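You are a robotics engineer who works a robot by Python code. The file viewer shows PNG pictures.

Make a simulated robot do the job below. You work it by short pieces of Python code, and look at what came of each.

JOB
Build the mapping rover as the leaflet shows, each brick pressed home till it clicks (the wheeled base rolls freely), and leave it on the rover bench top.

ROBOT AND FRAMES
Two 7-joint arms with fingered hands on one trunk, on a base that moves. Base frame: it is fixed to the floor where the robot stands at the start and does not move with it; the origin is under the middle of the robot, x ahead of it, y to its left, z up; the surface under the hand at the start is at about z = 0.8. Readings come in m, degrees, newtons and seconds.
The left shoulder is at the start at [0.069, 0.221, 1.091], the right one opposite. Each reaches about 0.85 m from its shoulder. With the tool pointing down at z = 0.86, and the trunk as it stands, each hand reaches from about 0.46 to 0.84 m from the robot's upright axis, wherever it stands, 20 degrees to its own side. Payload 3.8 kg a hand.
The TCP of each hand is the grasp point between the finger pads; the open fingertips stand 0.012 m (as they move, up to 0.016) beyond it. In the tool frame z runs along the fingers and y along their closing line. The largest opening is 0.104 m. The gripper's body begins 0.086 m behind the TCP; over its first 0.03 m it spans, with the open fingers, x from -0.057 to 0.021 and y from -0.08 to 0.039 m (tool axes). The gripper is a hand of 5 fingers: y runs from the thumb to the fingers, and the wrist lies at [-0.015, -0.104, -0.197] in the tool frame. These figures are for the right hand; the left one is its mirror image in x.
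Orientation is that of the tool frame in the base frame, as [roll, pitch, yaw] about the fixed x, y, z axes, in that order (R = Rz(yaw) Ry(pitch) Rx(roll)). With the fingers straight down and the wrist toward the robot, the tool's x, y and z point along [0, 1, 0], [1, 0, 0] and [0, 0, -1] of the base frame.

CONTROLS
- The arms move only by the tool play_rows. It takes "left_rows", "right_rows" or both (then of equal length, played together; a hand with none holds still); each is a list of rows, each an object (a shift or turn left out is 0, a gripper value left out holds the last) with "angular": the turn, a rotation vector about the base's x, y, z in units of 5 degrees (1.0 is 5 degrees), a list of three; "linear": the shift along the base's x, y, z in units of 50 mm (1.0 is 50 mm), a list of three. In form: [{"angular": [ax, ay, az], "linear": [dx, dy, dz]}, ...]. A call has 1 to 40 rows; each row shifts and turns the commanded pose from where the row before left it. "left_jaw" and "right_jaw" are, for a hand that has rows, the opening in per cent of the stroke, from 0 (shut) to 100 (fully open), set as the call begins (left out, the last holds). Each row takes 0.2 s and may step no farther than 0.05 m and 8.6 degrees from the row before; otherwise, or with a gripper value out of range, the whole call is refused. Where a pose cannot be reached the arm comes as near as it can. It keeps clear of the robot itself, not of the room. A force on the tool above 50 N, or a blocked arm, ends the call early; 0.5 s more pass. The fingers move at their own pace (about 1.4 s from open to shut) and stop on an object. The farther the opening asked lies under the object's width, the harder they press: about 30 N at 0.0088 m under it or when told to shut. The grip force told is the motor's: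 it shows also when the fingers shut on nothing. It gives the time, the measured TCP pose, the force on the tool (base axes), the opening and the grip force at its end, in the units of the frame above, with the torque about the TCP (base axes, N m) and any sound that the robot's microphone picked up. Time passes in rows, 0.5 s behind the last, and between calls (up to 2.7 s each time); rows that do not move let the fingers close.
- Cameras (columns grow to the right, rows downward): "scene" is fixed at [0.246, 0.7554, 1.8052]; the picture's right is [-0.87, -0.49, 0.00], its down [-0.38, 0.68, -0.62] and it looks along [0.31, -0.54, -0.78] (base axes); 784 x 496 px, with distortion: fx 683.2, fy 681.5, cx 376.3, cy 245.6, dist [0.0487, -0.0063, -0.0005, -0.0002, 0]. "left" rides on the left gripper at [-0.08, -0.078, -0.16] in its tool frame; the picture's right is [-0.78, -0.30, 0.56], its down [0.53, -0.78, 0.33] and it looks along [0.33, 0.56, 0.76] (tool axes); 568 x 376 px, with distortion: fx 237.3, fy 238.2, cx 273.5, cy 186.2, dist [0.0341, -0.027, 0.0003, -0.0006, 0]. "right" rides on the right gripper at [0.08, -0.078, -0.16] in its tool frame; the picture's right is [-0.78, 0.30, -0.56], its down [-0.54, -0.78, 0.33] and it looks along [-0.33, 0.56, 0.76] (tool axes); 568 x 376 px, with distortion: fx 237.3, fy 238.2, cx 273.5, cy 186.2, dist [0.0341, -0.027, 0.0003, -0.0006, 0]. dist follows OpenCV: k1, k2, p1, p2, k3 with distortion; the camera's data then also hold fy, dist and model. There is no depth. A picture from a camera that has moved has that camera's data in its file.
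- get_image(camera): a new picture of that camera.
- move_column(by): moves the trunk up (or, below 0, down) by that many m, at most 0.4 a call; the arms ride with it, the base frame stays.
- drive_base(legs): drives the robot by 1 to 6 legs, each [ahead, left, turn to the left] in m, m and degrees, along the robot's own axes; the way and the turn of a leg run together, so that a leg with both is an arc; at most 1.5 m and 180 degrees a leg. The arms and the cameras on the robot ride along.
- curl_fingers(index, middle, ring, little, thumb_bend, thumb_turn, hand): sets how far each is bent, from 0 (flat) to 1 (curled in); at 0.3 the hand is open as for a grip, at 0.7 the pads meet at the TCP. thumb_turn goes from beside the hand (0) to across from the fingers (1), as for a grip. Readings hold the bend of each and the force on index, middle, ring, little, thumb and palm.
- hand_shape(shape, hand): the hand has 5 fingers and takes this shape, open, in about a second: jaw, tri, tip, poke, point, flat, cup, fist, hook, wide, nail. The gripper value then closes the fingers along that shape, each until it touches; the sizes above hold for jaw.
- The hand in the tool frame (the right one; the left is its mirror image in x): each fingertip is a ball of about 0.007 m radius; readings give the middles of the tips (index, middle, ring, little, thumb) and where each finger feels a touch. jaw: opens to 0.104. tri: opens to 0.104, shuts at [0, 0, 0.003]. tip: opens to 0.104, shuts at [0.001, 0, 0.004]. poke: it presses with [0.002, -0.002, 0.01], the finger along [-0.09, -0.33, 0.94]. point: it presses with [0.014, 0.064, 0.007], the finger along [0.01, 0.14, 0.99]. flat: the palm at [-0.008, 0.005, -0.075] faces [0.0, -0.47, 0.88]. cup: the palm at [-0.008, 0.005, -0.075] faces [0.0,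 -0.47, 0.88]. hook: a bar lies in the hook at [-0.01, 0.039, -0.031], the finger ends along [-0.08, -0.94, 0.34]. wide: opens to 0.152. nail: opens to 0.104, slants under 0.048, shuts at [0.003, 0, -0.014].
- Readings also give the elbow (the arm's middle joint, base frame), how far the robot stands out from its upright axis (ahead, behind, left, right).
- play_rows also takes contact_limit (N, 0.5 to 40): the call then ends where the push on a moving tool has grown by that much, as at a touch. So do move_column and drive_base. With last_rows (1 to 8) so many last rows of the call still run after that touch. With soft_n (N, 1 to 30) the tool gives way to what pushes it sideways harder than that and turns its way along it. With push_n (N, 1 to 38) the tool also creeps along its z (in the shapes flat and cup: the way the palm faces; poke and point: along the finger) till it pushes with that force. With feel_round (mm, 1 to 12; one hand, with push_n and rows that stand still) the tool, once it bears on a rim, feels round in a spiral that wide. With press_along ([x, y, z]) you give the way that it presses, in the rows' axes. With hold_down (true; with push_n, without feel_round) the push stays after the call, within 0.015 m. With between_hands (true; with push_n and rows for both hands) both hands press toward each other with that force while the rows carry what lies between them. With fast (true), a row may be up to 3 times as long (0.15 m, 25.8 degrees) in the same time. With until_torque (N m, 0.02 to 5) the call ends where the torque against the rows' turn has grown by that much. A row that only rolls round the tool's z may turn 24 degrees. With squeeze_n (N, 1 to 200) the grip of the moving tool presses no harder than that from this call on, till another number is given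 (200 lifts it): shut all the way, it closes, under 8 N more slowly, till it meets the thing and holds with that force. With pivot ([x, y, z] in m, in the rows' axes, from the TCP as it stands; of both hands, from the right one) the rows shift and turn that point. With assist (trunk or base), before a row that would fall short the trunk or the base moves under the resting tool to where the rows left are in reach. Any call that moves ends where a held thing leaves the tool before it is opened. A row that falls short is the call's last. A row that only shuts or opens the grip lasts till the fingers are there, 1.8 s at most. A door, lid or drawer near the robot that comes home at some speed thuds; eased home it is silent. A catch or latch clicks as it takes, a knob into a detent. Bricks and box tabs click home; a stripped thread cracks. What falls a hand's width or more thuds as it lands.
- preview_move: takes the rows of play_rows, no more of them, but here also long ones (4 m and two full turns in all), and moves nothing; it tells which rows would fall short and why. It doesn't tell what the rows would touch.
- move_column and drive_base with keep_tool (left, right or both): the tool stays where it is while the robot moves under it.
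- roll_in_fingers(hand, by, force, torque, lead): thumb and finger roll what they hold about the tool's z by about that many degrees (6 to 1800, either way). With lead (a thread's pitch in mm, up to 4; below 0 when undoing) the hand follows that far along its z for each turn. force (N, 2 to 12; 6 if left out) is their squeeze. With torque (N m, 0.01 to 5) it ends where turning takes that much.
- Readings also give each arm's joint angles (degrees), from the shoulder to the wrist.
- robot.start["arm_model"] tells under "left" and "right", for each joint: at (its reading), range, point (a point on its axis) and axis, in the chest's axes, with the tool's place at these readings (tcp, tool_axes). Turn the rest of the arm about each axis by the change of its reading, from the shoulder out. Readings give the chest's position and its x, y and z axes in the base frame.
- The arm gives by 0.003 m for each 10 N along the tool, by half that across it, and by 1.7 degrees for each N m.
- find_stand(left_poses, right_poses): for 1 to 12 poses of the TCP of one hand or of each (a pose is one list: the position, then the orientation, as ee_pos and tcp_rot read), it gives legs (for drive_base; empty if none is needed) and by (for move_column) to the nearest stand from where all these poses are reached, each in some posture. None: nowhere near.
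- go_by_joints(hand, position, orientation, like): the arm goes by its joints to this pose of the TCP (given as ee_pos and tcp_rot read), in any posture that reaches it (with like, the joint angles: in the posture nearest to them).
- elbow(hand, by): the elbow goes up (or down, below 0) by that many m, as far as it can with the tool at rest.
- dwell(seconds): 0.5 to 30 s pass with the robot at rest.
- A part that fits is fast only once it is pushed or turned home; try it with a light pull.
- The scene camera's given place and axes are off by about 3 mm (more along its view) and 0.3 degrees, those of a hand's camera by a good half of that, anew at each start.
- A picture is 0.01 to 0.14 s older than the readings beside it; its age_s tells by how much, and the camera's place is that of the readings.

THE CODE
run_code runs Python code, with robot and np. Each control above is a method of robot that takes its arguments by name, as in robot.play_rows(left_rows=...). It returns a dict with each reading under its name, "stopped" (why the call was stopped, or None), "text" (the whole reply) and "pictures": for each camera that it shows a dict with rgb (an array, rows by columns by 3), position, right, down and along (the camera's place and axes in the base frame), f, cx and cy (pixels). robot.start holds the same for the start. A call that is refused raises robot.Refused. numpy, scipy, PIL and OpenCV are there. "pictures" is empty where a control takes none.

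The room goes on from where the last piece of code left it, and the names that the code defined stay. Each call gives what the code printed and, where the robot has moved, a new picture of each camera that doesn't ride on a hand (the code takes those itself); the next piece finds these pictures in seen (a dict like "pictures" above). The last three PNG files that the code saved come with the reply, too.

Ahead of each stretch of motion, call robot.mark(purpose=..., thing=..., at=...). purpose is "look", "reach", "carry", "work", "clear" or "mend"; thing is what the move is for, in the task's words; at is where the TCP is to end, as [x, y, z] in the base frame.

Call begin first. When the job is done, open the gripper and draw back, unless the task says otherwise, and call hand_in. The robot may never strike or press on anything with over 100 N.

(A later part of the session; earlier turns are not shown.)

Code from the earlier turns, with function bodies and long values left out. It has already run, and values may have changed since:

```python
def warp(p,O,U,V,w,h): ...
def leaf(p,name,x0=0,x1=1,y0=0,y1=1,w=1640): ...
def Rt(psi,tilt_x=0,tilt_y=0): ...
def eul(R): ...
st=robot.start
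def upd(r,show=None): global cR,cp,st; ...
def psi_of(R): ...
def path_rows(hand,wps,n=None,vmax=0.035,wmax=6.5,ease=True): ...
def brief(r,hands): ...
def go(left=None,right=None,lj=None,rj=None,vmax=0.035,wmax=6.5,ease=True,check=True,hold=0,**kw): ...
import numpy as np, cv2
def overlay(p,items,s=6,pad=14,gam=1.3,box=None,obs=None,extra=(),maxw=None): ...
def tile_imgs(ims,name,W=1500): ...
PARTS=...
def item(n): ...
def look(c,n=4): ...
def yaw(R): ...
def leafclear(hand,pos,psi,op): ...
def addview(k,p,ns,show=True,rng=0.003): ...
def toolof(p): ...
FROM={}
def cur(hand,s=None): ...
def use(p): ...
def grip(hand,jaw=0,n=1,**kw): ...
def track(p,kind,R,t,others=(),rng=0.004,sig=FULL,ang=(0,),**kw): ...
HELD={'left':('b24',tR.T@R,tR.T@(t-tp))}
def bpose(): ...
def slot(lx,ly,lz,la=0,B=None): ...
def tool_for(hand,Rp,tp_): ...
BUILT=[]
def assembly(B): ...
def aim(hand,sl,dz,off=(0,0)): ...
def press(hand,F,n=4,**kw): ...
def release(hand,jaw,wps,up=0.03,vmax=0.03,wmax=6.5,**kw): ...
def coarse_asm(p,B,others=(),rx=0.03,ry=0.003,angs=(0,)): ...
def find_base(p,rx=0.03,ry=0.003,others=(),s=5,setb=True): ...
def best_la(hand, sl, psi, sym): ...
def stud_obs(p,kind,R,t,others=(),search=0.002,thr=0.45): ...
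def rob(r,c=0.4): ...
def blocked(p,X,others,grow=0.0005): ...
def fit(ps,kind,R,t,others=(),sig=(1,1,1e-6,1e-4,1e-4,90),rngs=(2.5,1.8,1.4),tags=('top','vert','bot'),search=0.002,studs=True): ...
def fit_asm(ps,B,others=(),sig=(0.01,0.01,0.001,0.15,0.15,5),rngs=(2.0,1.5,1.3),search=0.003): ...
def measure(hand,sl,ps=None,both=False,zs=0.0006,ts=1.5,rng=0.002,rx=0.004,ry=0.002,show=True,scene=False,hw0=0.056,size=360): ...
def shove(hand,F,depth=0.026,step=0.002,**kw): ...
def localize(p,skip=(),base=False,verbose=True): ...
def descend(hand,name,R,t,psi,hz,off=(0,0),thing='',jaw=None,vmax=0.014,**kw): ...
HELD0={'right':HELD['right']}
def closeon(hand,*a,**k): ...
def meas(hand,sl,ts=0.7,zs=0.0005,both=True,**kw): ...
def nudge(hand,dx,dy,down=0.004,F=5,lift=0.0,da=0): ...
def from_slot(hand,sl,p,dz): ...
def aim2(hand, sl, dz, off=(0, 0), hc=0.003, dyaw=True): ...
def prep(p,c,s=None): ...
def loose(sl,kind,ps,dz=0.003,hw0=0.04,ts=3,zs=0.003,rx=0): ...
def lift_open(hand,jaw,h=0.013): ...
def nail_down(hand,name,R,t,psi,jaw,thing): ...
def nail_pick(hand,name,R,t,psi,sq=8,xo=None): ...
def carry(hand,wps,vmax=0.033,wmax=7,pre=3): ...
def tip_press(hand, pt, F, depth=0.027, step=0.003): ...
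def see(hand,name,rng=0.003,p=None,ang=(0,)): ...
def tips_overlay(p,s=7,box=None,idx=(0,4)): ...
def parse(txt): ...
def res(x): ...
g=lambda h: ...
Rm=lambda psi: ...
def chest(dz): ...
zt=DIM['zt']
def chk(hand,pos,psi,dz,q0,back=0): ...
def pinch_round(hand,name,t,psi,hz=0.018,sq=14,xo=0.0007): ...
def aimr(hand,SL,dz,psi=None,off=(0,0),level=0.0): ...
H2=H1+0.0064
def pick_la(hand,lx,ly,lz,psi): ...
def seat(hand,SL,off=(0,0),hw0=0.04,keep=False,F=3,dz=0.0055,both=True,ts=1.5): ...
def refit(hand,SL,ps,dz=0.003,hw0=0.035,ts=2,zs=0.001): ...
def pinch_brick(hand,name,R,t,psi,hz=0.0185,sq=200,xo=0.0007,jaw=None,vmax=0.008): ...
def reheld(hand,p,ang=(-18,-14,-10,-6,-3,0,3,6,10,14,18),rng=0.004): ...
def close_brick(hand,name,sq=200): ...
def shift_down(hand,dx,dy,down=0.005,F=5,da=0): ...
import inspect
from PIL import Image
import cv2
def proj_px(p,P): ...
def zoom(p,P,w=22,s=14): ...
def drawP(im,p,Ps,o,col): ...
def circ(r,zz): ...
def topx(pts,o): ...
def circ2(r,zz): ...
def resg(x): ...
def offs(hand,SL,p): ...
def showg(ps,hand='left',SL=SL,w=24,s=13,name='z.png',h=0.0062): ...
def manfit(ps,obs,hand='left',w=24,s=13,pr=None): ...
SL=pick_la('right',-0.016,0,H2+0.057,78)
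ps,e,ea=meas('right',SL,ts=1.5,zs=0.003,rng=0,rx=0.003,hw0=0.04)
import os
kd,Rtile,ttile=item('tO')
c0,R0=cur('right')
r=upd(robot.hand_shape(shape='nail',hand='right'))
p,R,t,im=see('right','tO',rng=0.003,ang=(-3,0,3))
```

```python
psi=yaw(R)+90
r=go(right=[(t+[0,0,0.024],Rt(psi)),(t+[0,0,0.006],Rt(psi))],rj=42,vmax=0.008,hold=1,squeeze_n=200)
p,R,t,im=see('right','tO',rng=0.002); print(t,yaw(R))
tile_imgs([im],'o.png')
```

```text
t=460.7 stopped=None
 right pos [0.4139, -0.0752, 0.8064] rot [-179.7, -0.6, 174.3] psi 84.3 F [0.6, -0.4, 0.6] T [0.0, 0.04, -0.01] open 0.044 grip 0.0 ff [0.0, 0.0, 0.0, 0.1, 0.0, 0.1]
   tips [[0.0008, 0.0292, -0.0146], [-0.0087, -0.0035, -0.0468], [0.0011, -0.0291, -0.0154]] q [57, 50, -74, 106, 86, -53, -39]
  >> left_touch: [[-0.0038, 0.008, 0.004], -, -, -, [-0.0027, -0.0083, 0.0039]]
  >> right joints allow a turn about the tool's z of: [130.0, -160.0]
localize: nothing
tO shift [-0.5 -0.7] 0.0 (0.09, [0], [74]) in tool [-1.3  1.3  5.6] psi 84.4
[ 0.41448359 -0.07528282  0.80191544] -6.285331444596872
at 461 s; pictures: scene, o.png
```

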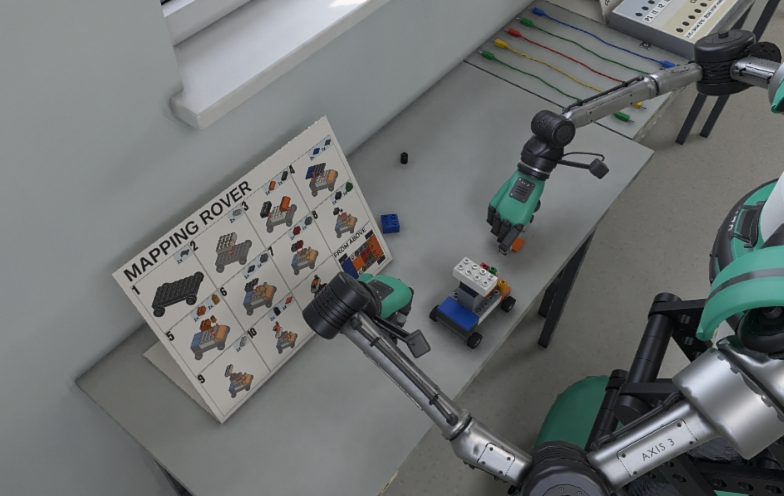

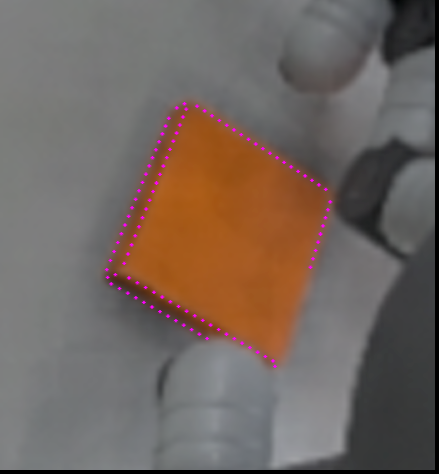

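```python
p,im=nail_pick('right','tO',R,t,yaw(R)+90,sq=8)
tile_imgs([im],'o.png')
```

```text
t=462.3 stopped=stopped in row 5 (right hand): the force on the tool changed by as much as was asked; the commanded pose now lies on the row's line, as far along as the tool got
 right pos [0.4159, -0.0742, 0.7925] rot [179.9, 0.3, 173.6] psi 83.6 F [-0.8, 0.5, 2.3] T [0.03, 0.03, -0.01] open 0.0436 grip 0.1 ff [1.8, 0.1, 0.0, 0.0, 0.0, 0.1]
   tips [[0.0006, 0.0278, -0.014], [-0.0087, -0.0035, -0.0468], [0.0011, -0.0291, -0.0154]] q [56, 50, -74, 105, 84, -51, -39]
  >> left_touch: [[-0.0039, 0.0082, 0.0042], -, -, -, [-0.0036, -0.0082, 0.0031]]
  >> right_touch: [[0.0059, 0.0247, -0.0069], -, -, -, -]
  >> right joints allow a turn about the tool's z of: [130.0, -160.0]
  >> stopped in row 5 (right hand): the force on the tool changed by as much as was asked; the commanded pose now lies on the row's line, as far along as the tool got
t=464.6 stopped=None
 right pos [0.4162, -0.0745, 0.794] rot [180.0, 0.3, 173.6] psi 83.6 F [-1.3, -0.9, 4.3] T [-0.04, -0.02, 0.0] open 0.0268 grip 7.9 ff [8.2, 0.0, 0.0, 0.0, 9.1, 0.0]
   tips [[0.0021, 0.0204, -0.0138], [-0.0086, -0.0039, -0.0583], [0.0018, -0.022, -0.014]] q [56, 50, -74, 105, 84, -51, -39]
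  >> left_mean force: [-0.02, -0.12, 0.13]
  >> left_touch: [[-0.0041, 0.0073, 0.004], -, -, -, [-0.0026, -0.0077, 0.003]]
  >> right_mean force: [-0.59, -1.31, 4.0]
  >> right_touch: [[0.0003, 0.0153, -0.0098], -, -, -, [-0.0004, -0.0165, -0.0098]]
  >> right joints allow a turn about the tool's z of: [130.0, -160.0]
localize: nothing
in tool [ 1.6 -1.2 -8.9] -5.7 (0.07, [0], [53])
at 465 s; pictures: scene, o.png
```

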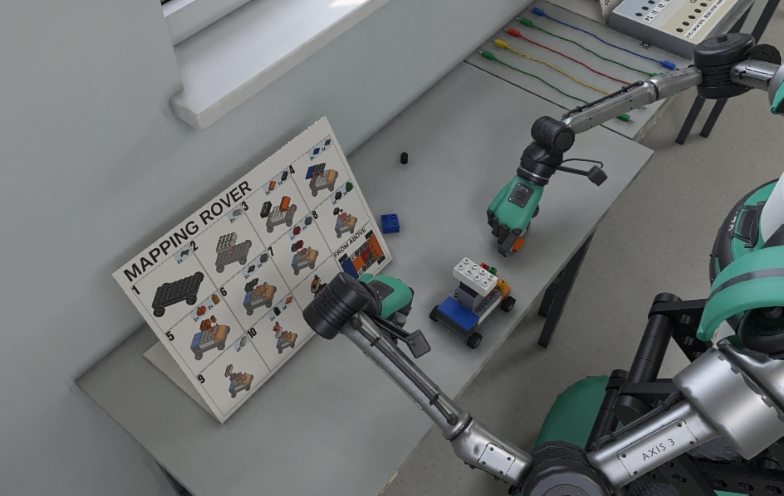

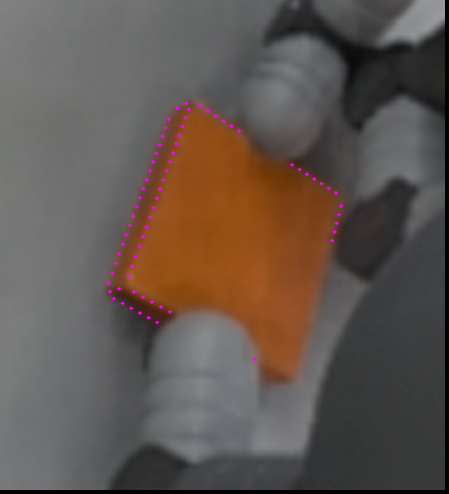

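```python
SL=pick_la('right',-0.016,0,H2+0.076,78); print(SL)
use(ps[0]) if False else None
posR,RR=aim('right',SL,0.016); print(posR,psi_of(RR))
c0,R0=cur('right')
robot.mark(purpose='carry',thing='orange tile',at=[float(x) for x in posR])
rows=[{'linear':[0,0,0.004/0.05]},{'linear':[0,0,0.008/0.05]},{'linear':[0,0,0.008/0.05]}]
old=FROM.get('right'); FROM['right']=(st['t'],(c0+[0,0,0.02],R0))
rows+=path_rows('right',[(c0+[0,0.008,0.07],R0),(np.array([0.419,-0.01,0.935]),Rt(81)),(np.array([0.421,0.07,0.953]),Rt(79)),(posR,RR)],None,0.028,6.5)
FROM['right']=(st['t'],(c0,R0))
pv=robot.preview_move(right_rows=rows); print(len(rows),pv['text'][:60])
r=upd(robot.play_rows(right_rows=rows,left_rows=[{'linear':[0,0,0]}]*len(rows),squeeze_n=8)); brief(r,['left','right'])
ps=[look('right'),look('left')]
for q in ps: localize(q,verbose=False)
find_base(ps[0],0.004,0.002)
ps,e,ea=meas('right',SL,ts=3,zs=0.001,rng=0.002,rx=0.001,hw0=0.04)
```

```text
(-0.016, 0, 0.1336, 90)
[0.42286958 0.12329383 0.94421369] 77.25317391542285
16 every row is in reach
right fingertips at the last pose, as 
t=468.3 stopped=None
 left pos [0.4825, 0.2918, 0.9431] rot [180.0, 0.2, -1.9] psi -91.9 F [-0.7, -0.9, 0.1] T [0.04, 0.0, 0.02] open 0.0116 grip 7.7 ff [7.3, 0.0, 0.1, 0.0, 7.2, 0.0]
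   tips [[-0.0007, 0.0121, 0.0041], [0.0082, -0.0023, -0.0575], [-0.0011, -0.014, 0.0029]] q [44, 46, -18, 86, 90, -103, -70]
 right pos [0.4246, 0.1267, 0.9434] rot [-179.9, 0.1, 167.5] psi 77.5 F [-0.1, -0.3, -0.2] T [0.02, -0.01, 0.0] open 0.0261 grip 8.2 ff [7.0, 0.1, 0.0, 0.0, 7.1, 0.0]
   tips [[0.0021, 0.0204, -0.0138], [-0.0079, -0.0022, -0.0586], [0.0026, -0.0218, -0.0138]] q [75, 19, -75, 99, 72, -64, -1]
  >> left_touch: [[-0.0012, 0.0072, 0.0042], -, -, -, [-0.001, -0.0081, 0.0031]]
  >> right_touch: [[-0.0012, 0.016, -0.0087], -, -, -, [0.0002, -0.0164, -0.0095]]
  >> left joints allow a turn about the tool's z of: [110.0, -140.0]
  >> right joints allow a turn about the tool's z of: [160.0, -110.0]
localize: nothing
localize: nothing
right base [415.2 106.5 803.5] [  -0.3    -0.13 -102.14] (0.1, 10, 629) moved [ 0.6 -1.8 -0. ]
localize: nothing
localize: nothing
held in tool [ 0.96 -1.03 -7.32] obs [(0, 47), (0, 29)] | base [[415.2, 106.5, 803.5], [417.8, 106.1, 802.3]] [  -0.32   -0.14 -102.14]
OFF (rover axes, mm) [-3.85 -0.02 14.48] deg [6.63 0.78 0.34] sd [0.19 0.17 0.25 1.05 0.81 0.57]
at 468 s; pictures: scene, a.png
```

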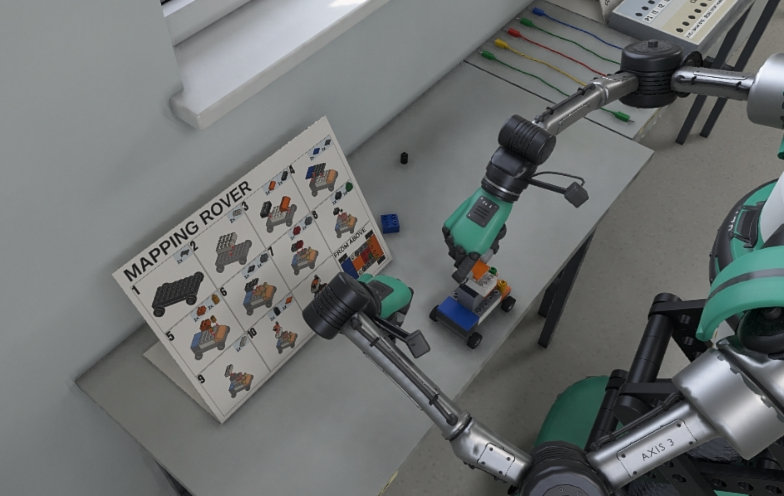

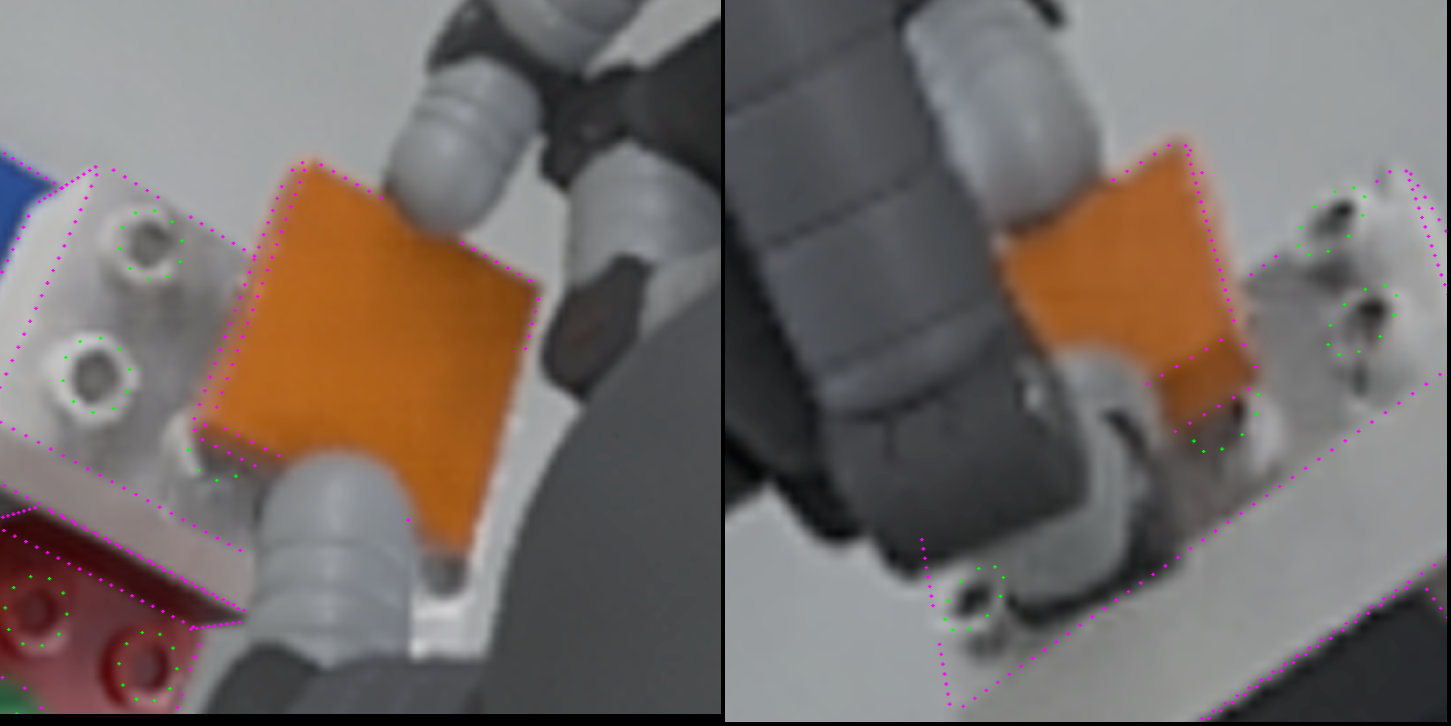

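```python
for i in range(2):
    ps,e,ea=meas('right',SL,ts=8,zs=0.0015,rng=0,rx=0.0,hw0=0.04)
```

```text
localize: nothing
localize: nothing
held in tool [ 0.93 -1.03 -7.32] obs [(0, 47), (0, 29)] | base [[415.2, 106.5, 803.5], [417.8, 106.1, 802.3]] [  -0.32   -0.15 -102.13]
OFF (rover axes, mm) [-3.83 -0.   14.54] deg [7.32 0.61 0.2 ] sd [0.19 0.17 0.26 1.12 0.84 0.57]
localize: nothing
localize: nothing
held in tool [ 0.93 -1.02 -7.29] obs [(0, 47), (0, 29)] | base [[415.2, 106.5, 803.5], [417.9, 106.2, 802.3]] [  -0.32   -0.15 -102.12]
OFF (rover axes, mm) [-3.83 -0.   14.54] deg [7.28 0.7  0.22] sd [0.19 0.17 0.26 1.12 0.84 0.57]
at 468 s; pictures: a.png
```

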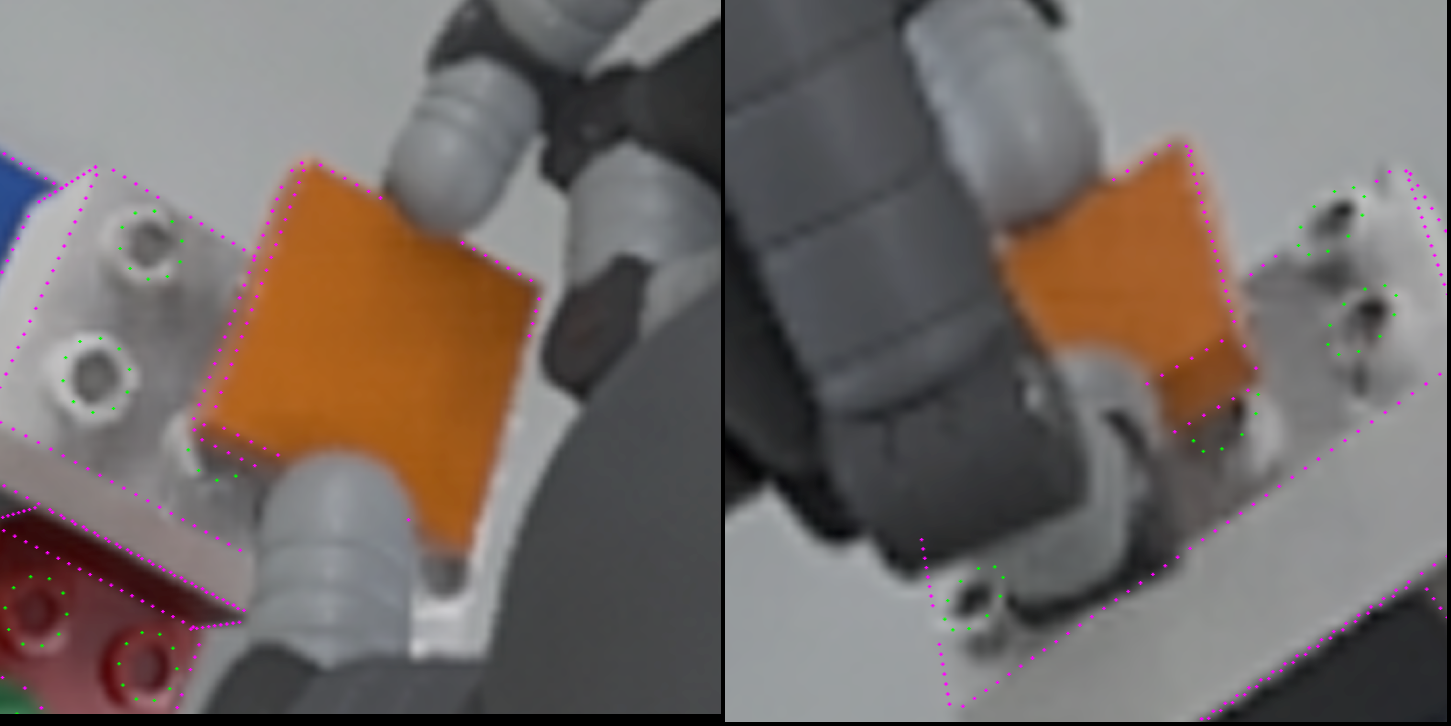

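```python
use(ps[0])
pos,Rr=aim('right',SL,0.0078,off=(-0.0004,0))
print(pos,np.round(eul(Rr),1))
r=go(right=[(pos,Rr)],vmax=0.003,wmax=2.2)
ps,e,ea=meas('right',SL,ts=6,zs=0.0012,rng=0,rx=0.001,hw0=0.04)
```

```text
[0.41969781 0.12362388 0.93743901] [-179.1   -7.2  167.2]
t=469.4 stopped=None
 right pos [0.4221, 0.1213, 0.9374] rot [-179.3, -7.1, 167.0] psi 77.1 F [-0.2, 0.1, 0.2] T [0.01, -0.01, 0.05] open 0.0261 grip 8.1 ff [7.1, 0.1, 0.0, 0.0, 7.1, 0.0]
   tips [[0.0021, 0.0204, -0.0138], [-0.0079, -0.0022, -0.0586], [0.0026, -0.0218, -0.0138]] q [74, 18, -73, 95, 79, -65, -4]
  >> left_touch: [[-0.001, 0.0075, 0.0036], -, -, -, [-0.0011, -0.0091, 0.0033]]
  >> right_touch: [[-0.0018, 0.0158, -0.0093], -, -, -, [0.0007, -0.0173, -0.0094]]
  >> right joints allow a turn about the tool's z of: [160.0, -100.0]
localize: nothing
localize: nothing
held in tool [ 1.22 -1.28 -7.63] obs [(0, 48), (0, 38)] | base [[416.4, 104.5, 802.4], [417.8, 105.6, 801.8]] [  -0.3    -0.13 -102.14]
OFF (rover axes, mm) [1.83 0.98 8.63] deg [ 0.46  0.29 -0.4 ] sd [0.2  0.15 0.3  1.14 0.93 0.53]
at 469 s; pictures: scene, a.png
```

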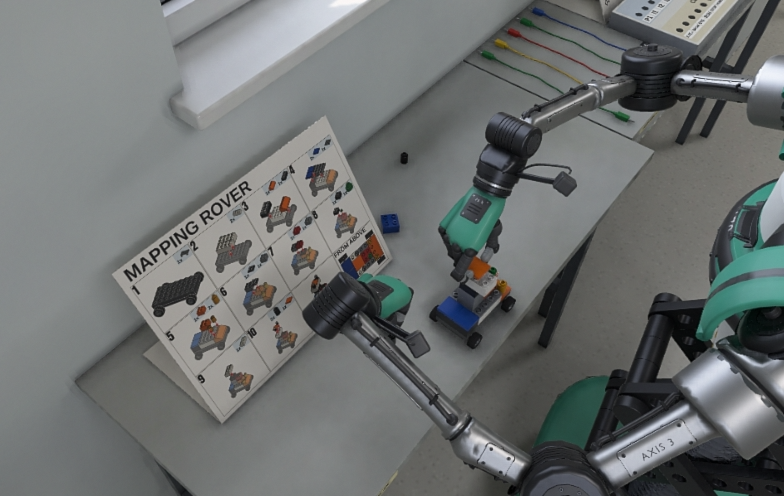

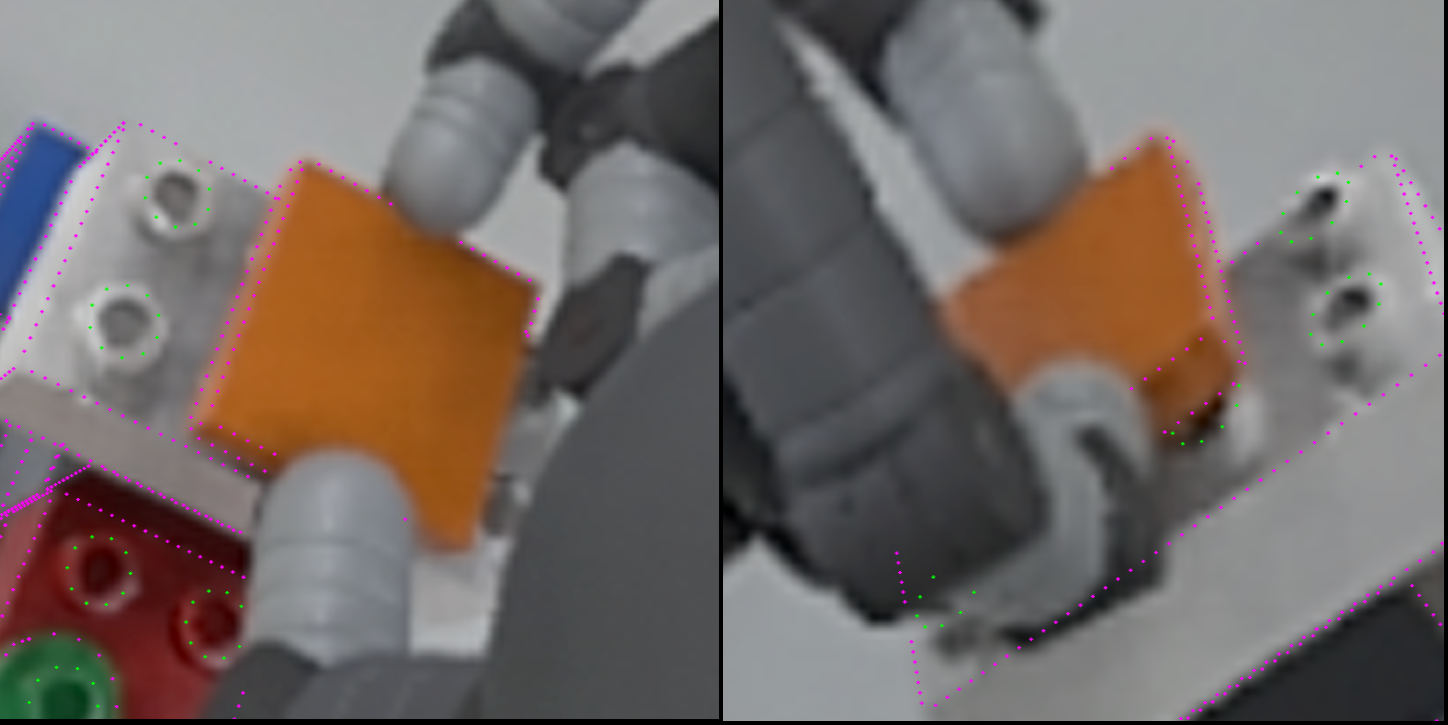

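```python
r=shift_down('right',-0.0012,-0.0007,down=0.002,F=4,da=0)
ps,e,ea=meas('right',SL,ts=3,zs=0.0008,rng=0,rx=0.001,hw0=0.04)
```

```text
t=470.5 stopped=None
 right pos [0.4193, 0.1218, 0.9358] rot [-179.2, -7.0, 167.0] psi 77.1 F [-0.4, 0.2, -0.2] T [0.0, 0.01, -0.02] open 0.0261 grip 8.2 ff [7.0, 0.0, 0.1, 0.0, 7.2, 0.0]
   tips [[0.0021, 0.0204, -0.0138], [-0.0079, -0.0022, -0.0586], [0.0026, -0.0218, -0.0138]] q [74, 18, -73, 95, 79, -65, -4]
  >> left_touch: [[-0.002, 0.0083, 0.004], -, -, -, [-0.0011, -0.0066, 0.0029]]
  >> right_touch: [[-0.0009, 0.0145, -0.0078], -, -, -, [0.0001, -0.0168, -0.0086]]
  >> right joints allow a turn about the tool's z of: [160.0, -100.0]
localize: nothing
localize: nothing
held in tool [ 1.09 -1.15 -7.46] obs [(0, 49), (0, 37)] | base [[415.9, 105.3, 803.8], [417.8, 105.8, 802.0]] [  -0.21   -0.1  -102.26]
OFF (rover axes, mm) [ 0.92 -0.14  6.32] deg [-0.13  0.28 -0.33] sd [0.2  0.16 0.29 1.07 0.91 0.53]
at 471 s; pictures: scene, a.png
```

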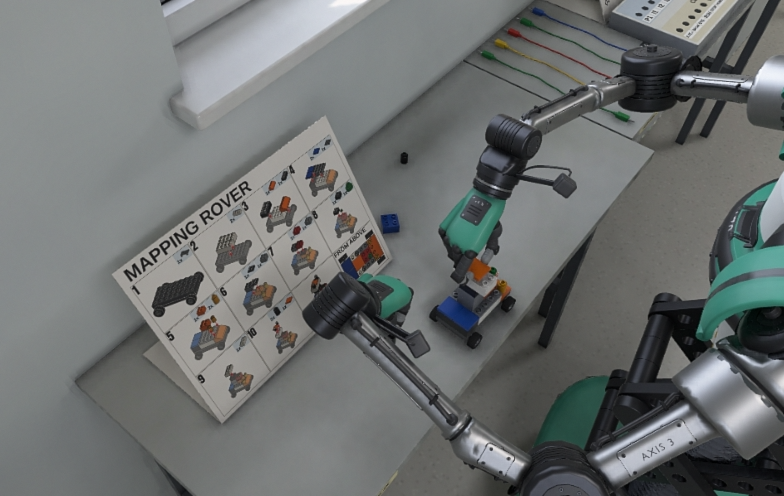

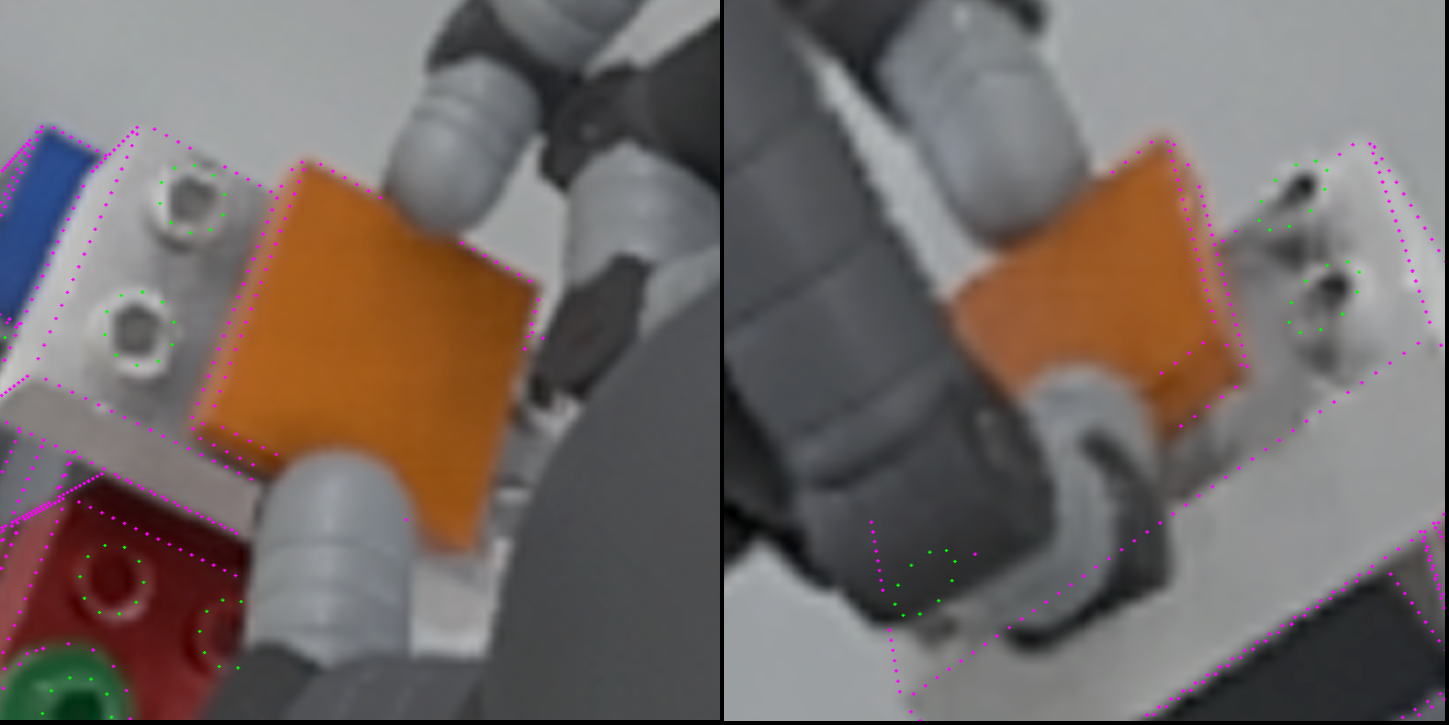

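```python
r=shift_down('right',-0.0007,0.0001,down=0.006,F=3,da=0)
ps,e,ea=meas('right',SL,ts=3,zs=0.001,rng=0,rx=0.002,hw0=0.04)
```

```text
t=472.6 stopped=stopped in row 8 (right hand): the force on the tool changed by as much as was asked; the commanded pose now lies on the row's line, as far along as the tool got
 right pos [0.4209, 0.1239, 0.9322] rot [-179.2, -7.0, 167.0] psi 77.1 F [0.2, 0.3, -0.1] T [0.01, 0.0, -0.02] open 0.0262 grip 7.6 ff [7.0, 0.0, 0.0, 0.0, 7.1, 0.0]
   tips [[0.0021, 0.0204, -0.0138], [-0.0079, -0.0022, -0.0586], [0.0026, -0.0218, -0.0138]] q [73, 18, -73, 95, 79, -65, -4]
  >> left_touch: [[-0.0031, 0.0073, 0.0036], -, -, -, [-0.0008, -0.0073, 0.0032]]
  >> right_touch: [[-0.0011, 0.0146, -0.0093], -, -, -, [-0.0003, -0.018, -0.0092]]
  >> right joints allow a turn about the tool's z of: [160.0, -100.0]
  >> stopped in row 8 (right hand): the force on the tool changed by as much as was asked; the commanded pose now lies on the row's line, as far along as the tool got
localize: nothing
localize: nothing
held in tool [ 0.89 -1.1  -7.4 ] obs [(0, 47), (0, 38)] | base [[416.4, 106.3, 803.8], [418.0, 107.0, 802.3]] [  -0.13   -0.07 -102.08]
OFF (rover axes, mm) [0.24 0.2  3.47] deg [0.06 0.78 0.13] sd [0.2  0.17 0.31 1.16 1.04 0.57]
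at 473 s; pictures: scene, a.png
```

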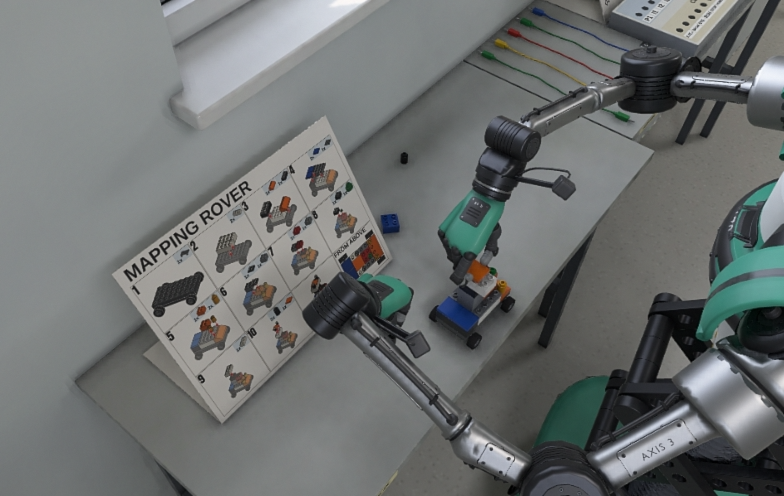

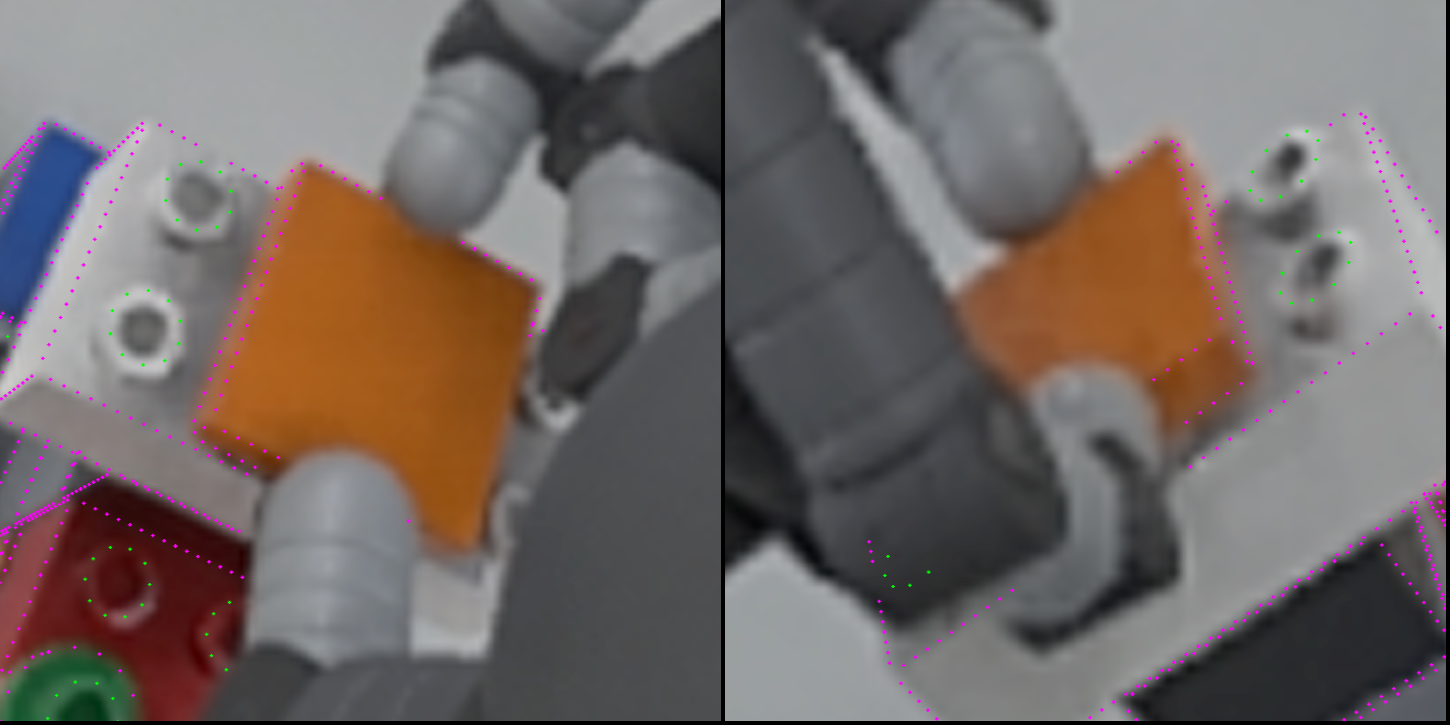

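```python
robot.mark(purpose='work',thing='orange tile',at=[0.421,0.124,0.927])
r=shove('right',20,depth=0.024,step=0.002,squeeze_n=25,right_jaw=0)
ps,e,ea=meas('right',SL,ts=3,zs=0.003,rng=0.002,rx=0.004,hw0=0.04)
```

```text
t=475.2 stopped=stopped in row 11 (right hand): the force on the tool changed by as much as was asked; the commanded pose now lies on the row's line, as far along as the tool got
 right pos [0.4214, 0.125, 0.9273] rot [-179.2, -6.9, 166.9] psi 77.0 F [0.3, 0.4, 4.4] T [-0.14, 0.0, 0.0] open 0.0246 grip 25.1 ff [27.0, 0.0, 0.1, 0.0, 26.3, 0.0]
   tips [[0.0028, 0.0199, -0.0141], [-0.0079, -0.0022, -0.0586], [0.0021, -0.0223, -0.0151]] q [73, 18, -73, 94, 78, -65, -5]
  >> left_touch: [[-0.0017, 0.0086, 0.0037], -, -, -, [-0.0023, -0.0081, 0.0027]]
  >> right_touch: [[0.0023, 0.0147, -0.0129], -, -, -, [0.0003, -0.0165, -0.0097]]
  >> right joints allow a turn about the tool's z of: [160.0, -90.0]
  >> heard: click
  >> stopped in row 11 (right hand): the force on the tool changed by as much as was asked; the commanded pose now lies on the row's line, as far along as the tool got
localize: nothing
localize: nothing
held in tool [ 1.13 -0.23 -8.81] obs [(0, 50), (0, 41)] | base [[417.0, 109.4, 802.5], [418.4, 110.1, 802.4]] [  -0.29   -0.04 -101.91]
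OFF (rover axes, mm) [0.35 0.24 0.1 ] deg [-0.49  1.53 -0.04] sd [0.19 0.16 0.29 1.14 0.85 0.56]
at 475 s; pictures: scene, a.png
```

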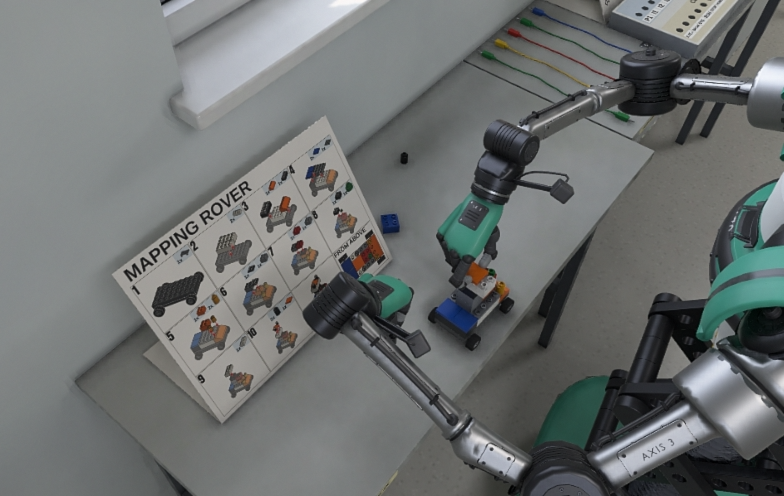

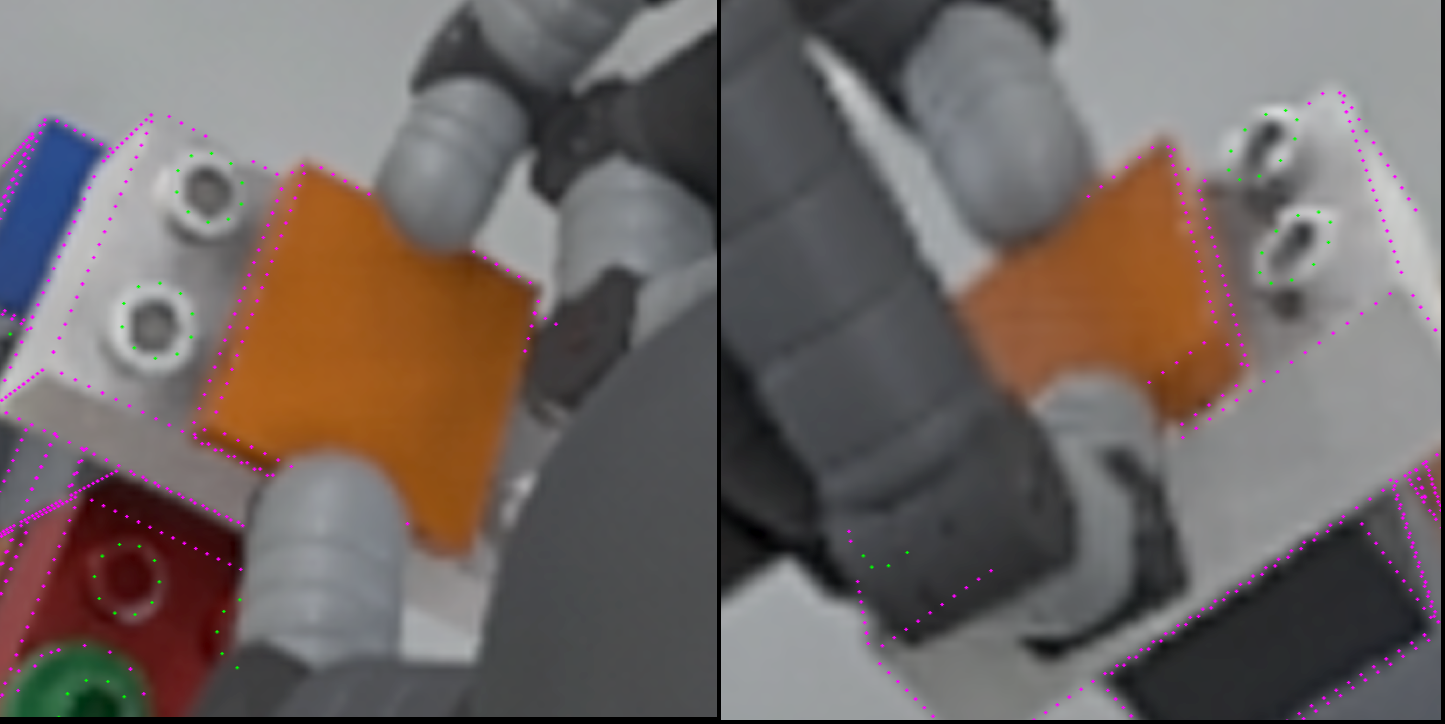

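```python
BUILT.append(('tO','t22',SL[0],SL[1],SL[2],SL[3])); HELD.pop('right',None)
use(ps[0]); use(ps[1])
tB_=np.array([PARTS['rB'][1],PARTS['rB'][2],zt])
c0,R0=cur('right')
for psi in (20,35,50,65):
    wps=[(c0+[0,0,0.025],R0),(np.array([0.47,0.02,0.965]),Rt(70)),(tB_+[-0.03,0.02,0.10],Rt(psi)),(tB_+[0,0,0.055],Rt(psi)),(tB_+[0,0,0.018],Rt(psi))]
    rows=path_rows('right',wps,None,0.035,6.5)
    print(psi,len(rows),robot.preview_move(right_rows=rows)['text'][:260].replace('\n',' | '))
# held round brick in left
p=ps[1]; Pt,Rl=toolof(p); k,Rh,th=HELD['left']
o=track(p,k,Rl@Rh,Pt+Rl@th,rng=0.002,sig=(0.002,0.002,0.0005,4,4,0.01))
print(np.round(Rl.T@(o[1]-Pt)*1000,1),np.round(eul(o[0]),1),o[-1])
im=overlay(p,[(k,o[0],o[1])],s=10,pad=10)
tile_imgs([im],'o.png')
for ly in (0.024,-0.024):
    SLr=(-0.008,ly,H2+0.076,0)
    pos,Rr=aimr('left',SLr,0.0,psi=-101)
    rows=path_rows('left',[(pos+[0,0.03,0.03],Rr),(pos,Rr)],None,0.035,6.5)
    print(ly,np.round(pos,4),robot.preview_move(left_rows=rows)['text'][:260].replace('\n',' | '))
```

```text
20 18 every row is in reach | right fingertips at the last pose, as now bent (base frame): [[0.714, -0.159, 0.831], [0.698, -0.178, 0.876], [0.702, -0.194, 0.882], [0.705, -0.206, 0.888], [0.675, -0.174, 0.832]]
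35 18 every row is in reach | right fingertips at the last pose, as now bent (base frame): [[0.71, -0.155, 0.831], [0.7, -0.178, 0.876], [0.708, -0.192, 0.882], [0.714, -0.202, 0.888], [0.677, -0.18, 0.832]]
50 18 every row is in reach | right fingertips at the last pose, as now bent (base frame): [[0.706, -0.152, 0.831], [0.703, -0.176, 0.876], [0.714, -0.188, 0.882], [0.722, -0.197, 0.888], [0.681, -0.184, 0.832]]
65 18 right hand would fall short: row 16, 17, 18 (row 16: the arm is stretched; short by 0.026 m and 0.0 degrees; the last pose is in reach with the trunk moved by -0.15 m; with assist the robot looks for a place from which the rows are in reach) | right fingertips a
[-3.2 -0.1 18.9] [ -1.5   1.2 -91.8] (0.1, [0], [20])
0.024 [0.4446 0.1121 0.9548] every row is in reach | left fingertips at the last pose, as now bent (base frame): [[0.441, 0.101, 0.951], [0.453, 0.113, 1.013], [0.47, 0.112, 1.021], [0.482, 0.11, 1.026], [0.445, 0.125, 0.952]]
-0.024 [0.3976 0.122  0.9551] every row is in reach | left fingertips at the last pose, as now bent (base frame): [[0.394, 0.111, 0.951], [0.406, 0.123, 1.013], [0.423, 0.122, 1.021], [0.435, 0.12, 1.026], [0.398, 0.135, 0.952]]
at 475 s; pictures: scene, o.png
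```

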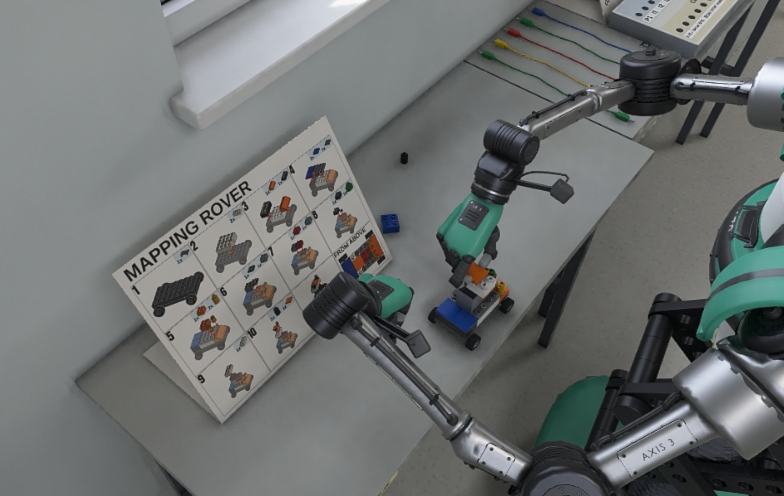

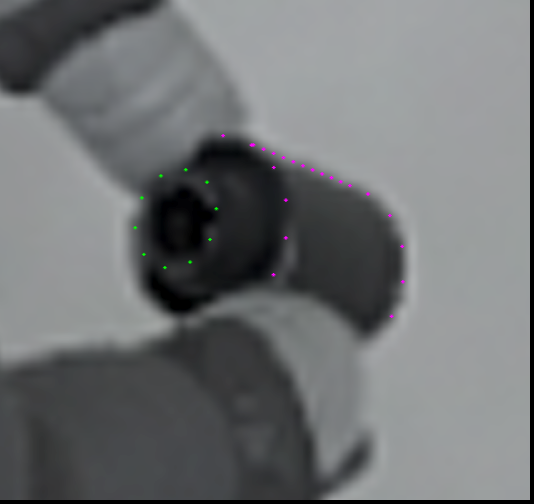

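```python
HELD['left']=(k,Rl.T@o[0],Rl.T@(o[1]-Pt)); HELD0['left']=HELD['left']
SLa=(-0.008,0.024,H2+0.076,0)
posL,RL=aimr('left',SLa,0.016,psi=-100)
c0,R0=cur('right')
pre=[[0,0,0.0005],[0,0,0.002],[0,0,0.006]]
FROM['right']=(st['t'],(c0+np.sum(pre,0),R0))
rr=[{'linear':[v/0.05 for v in d]} for d in pre]+path_rows('right',[(c0+[0.002,-0.004,0.03],R0),(np.array([0.475,0.015,0.962]),Rt(66)),(tB_+[-0.04,0.025,0.10],Rt(36)),(tB_+[0,0,0.055],Rt(30))],None,0.035,6.5)
FROM['right']=(st['t'],(c0,R0))
nd=8
lr=[{'linear':[0,0,0]}]*nd+path_rows('left',[(np.array([0.468,0.22,0.972]),Rt(-95)),(posL,RL)],len(rr)-nd,0.035,6.5)
print(len(rr),len(lr),max(np.linalg.norm(x.get('linear',[0,0,0])) for x in lr))
pv=robot.preview_move(left_rows=lr,right_rows=rr); print(pv['text'][:200])
assert 'every row is in reach' in pv['text']
robot.mark(purpose='reach',thing='second black round brick (right hand lets go of the tile; left hand carries the first one to the white brick)',at=[float(x) for x in tB_+[0,0,0.055]])
r=upd(robot.play_rows(left_rows=lr,right_rows=rr,right_jaw=42)); brief(r,['left','right'])
r=upd(robot.hand_shape(shape='tip',hand='right')); brief(r,['right'])
p,R,t,im=see('right','rB',rng=0.004); print(t)
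tile_imgs([im],'o.png')
```

```text
19 19 0.4038150490054663
every row is in reach
left fingertips at the last pose, as now bent (base frame): [[0.443, 0.1, 0.967], [0.454, 0.112, 1.028], [0.471, 0.112, 1.036], [0.483, 0.11, 1.041], [0.446, 0.125, 0.968]]
right
t=480.4 stopped=None
 left pos [0.4457, 0.1118, 0.9703] rot [-179.8, 0.3, -10.0] psi -100.0 F [0.0, 0.5, -0.9] T [0.04, 0.03, 0.0] open 0.0122 grip 7.7 ff [7.3, 0.0, 0.0, 0.1, 7.3, 0.0]
   tips [[-0.0007, 0.0118, 0.004], [0.0082, -0.0023, -0.0575], [-0.0006, -0.0133, 0.0027]] q [50, 34, -32, 101, 87, -99, -51]
 right pos [0.6951, -0.1677, 0.8529] rot [180.0, -0.4, 120.2] psi 30.2 F [-0.1, -0.7, 1.0] T [0.0, 0.01, 0.01] open 0.0439 grip 0.1 ff [0.0, 0.0, 0.0, 0.0, 0.0, 0.0]
   tips [[0.0001, 0.0292, -0.0141], [-0.0089, -0.0043, -0.0473], [0.0008, -0.0299, -0.0146]] q [72, 25, -65, 49, 73, -50, -13]
  >> left_touch: [[-0.0011, 0.0078, 0.0041], -, -, -, [-0.0026, -0.0081, 0.0034]]
  >> left joints allow a turn about the tool's z of: [130.0, -200.0]
  >> right joints allow a turn about the tool's z of: [90.0, -20.0]
t=481.3 stopped=None
 right pos [0.6951, -0.1675, 0.8526] rot [180.0, -0.3, 120.3] psi 30.3 F [-0.3, 0.0, 0.4] T [-0.01, 0.03, -0.02] open 0.0966 grip 0.0 ff [0.1, 0.0, 0.0, 0.0, 0.0, 0.0]
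   tips [[0.0003, 0.0579, 0.0022], [-0.0089, -0.0043, -0.0473], [0.0003, -0.0589, 0.0026]] q [72, 25, -65, 50, 73, -50, -13]
  >> left_touch: [[-0.0011, 0.0084, 0.0044], -, -, -, [-0.0013, -0.0077, 0.0027]]
loc ['blue'] [-0.5  -0.62 -0.33 -0.07  0.05  0.02] sd [0.44 0.5  0.55]
rB shift [0.1 0.1] 0.0 (0.27, [0], [36]) in tool [-0.6  1.7 50. ] psi 30.3
[ 0.69666421 -0.16688478  0.80191544]
at 482 s; pictures: scene, o.png
```

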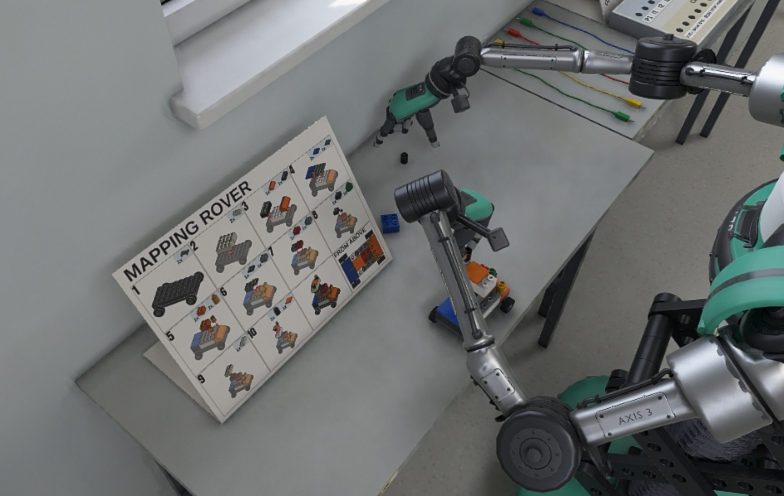

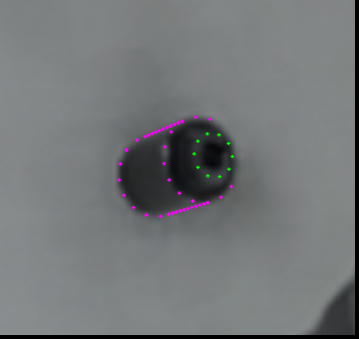

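```python
use(p)
robot.mark(purpose='reach',thing='second black round brick',at=[float(x) for x in t+[0,0,0.0185]])
r=go(right=[(t+[0,0,0.032],Rt(30))],rj=32,vmax=0.010,squeeze_n=200)
p=pinch_round('right','rB',t,30,hz=0.0185,sq=10)
```

```text
t=482.8 stopped=None
 right pos [0.699, -0.1689, 0.8346] rot [-179.9, -0.3, 119.9] psi 29.9 F [0.9, -0.2, 0.4] T [-0.01, 0.05, 0.01] open 0.0394 grip 11.4 ff [0.0, 0.1, 0.1, 0.1, 0.0, 0.0]
   tips [[0.0, 0.0267, 0.0034], [-0.0089, -0.0043, -0.0473], [0.0, -0.027, 0.0024]] q [71, 24, -65, 46, 73, -48, -15]
  >> left_touch: [[-0.0013, 0.0082, 0.0039], -, -, -, [0.0001, -0.0089, 0.0024]]
  >> right joints allow a turn about the tool's z of: [80.0, -20.0]
t=484.1 stopped=None
 right pos [0.6954, -0.1668, 0.8219] rot [180.0, 0.1, 119.8] psi 29.8 F [0.0, -0.8, -0.1] T [-0.04, 0.0, -0.01] open 0.033 grip 0.0 ff [0.0, 0.1, 0.0, 0.1, 0.0, 0.0]
   tips [[0.0004, 0.0239, 0.0044], [-0.0089, -0.0043, -0.0473], [0.0, -0.0252, 0.0029]] q [70, 23, -65, 46, 72, -47, -15]
  >> left_touch: [[-0.0007, 0.0082, 0.0041], -, -, -, [-0.0012, -0.008, 0.0034]]
  >> right joints allow a turn about the tool's z of: [80.0, -10.0]
loc ['blue'] [-0.89 -0.35 -0.68 -0.08  0.06  0.06] sd [0.4  0.48 0.5 ]
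rB shift [ 0.2 -0.2] 0.0 (0.26, [0], [36]) in tool [-0.5  1.5 19.7] psi 29.9
t=485.8 stopped=None
 right pos [0.6954, -0.1668, 0.8221] rot [180.0, 0.2, 119.8] psi 29.8 F [0.2, 0.5, -0.3] T [0.0, 0.02, -0.04] open 0.0115 grip 9.7 ff [8.8, 0.1, 0.1, 0.0, 8.8, 0.0]
   tips [[0.0011, 0.0098, 0.0039], [-0.0094, -0.0033, -0.0516], [0.0, -0.0145, 0.0027]] q [70, 23, -65, 46, 72, -47, -15]
  >> left_mean force: [-0.13, 0.03, -0.08]
  >> left_touch: [[-0.0008, 0.008, 0.0041], -, -, -, [-0.0014, -0.0069, 0.0029]]
  >> right_mean force: [0.08, 0.1, 0.13]
  >> right_touch: [[-0.0005, 0.0058, 0.0035], -, -, -, [-0.0009, -0.0094, 0.0026]]
  >> right joints allow a turn about the tool's z of: [80.0, -10.0]
loc ['blue'] [-0.92 -0.36 -0.77 -0.08  0.06  0.06] sd [0.4  0.48 0.5 ]
held [-1.  -2.4 19.7] [0.  0.4 0. ] (0.13, [0], [18])
at 486 s; pictures: scene, o.png
```

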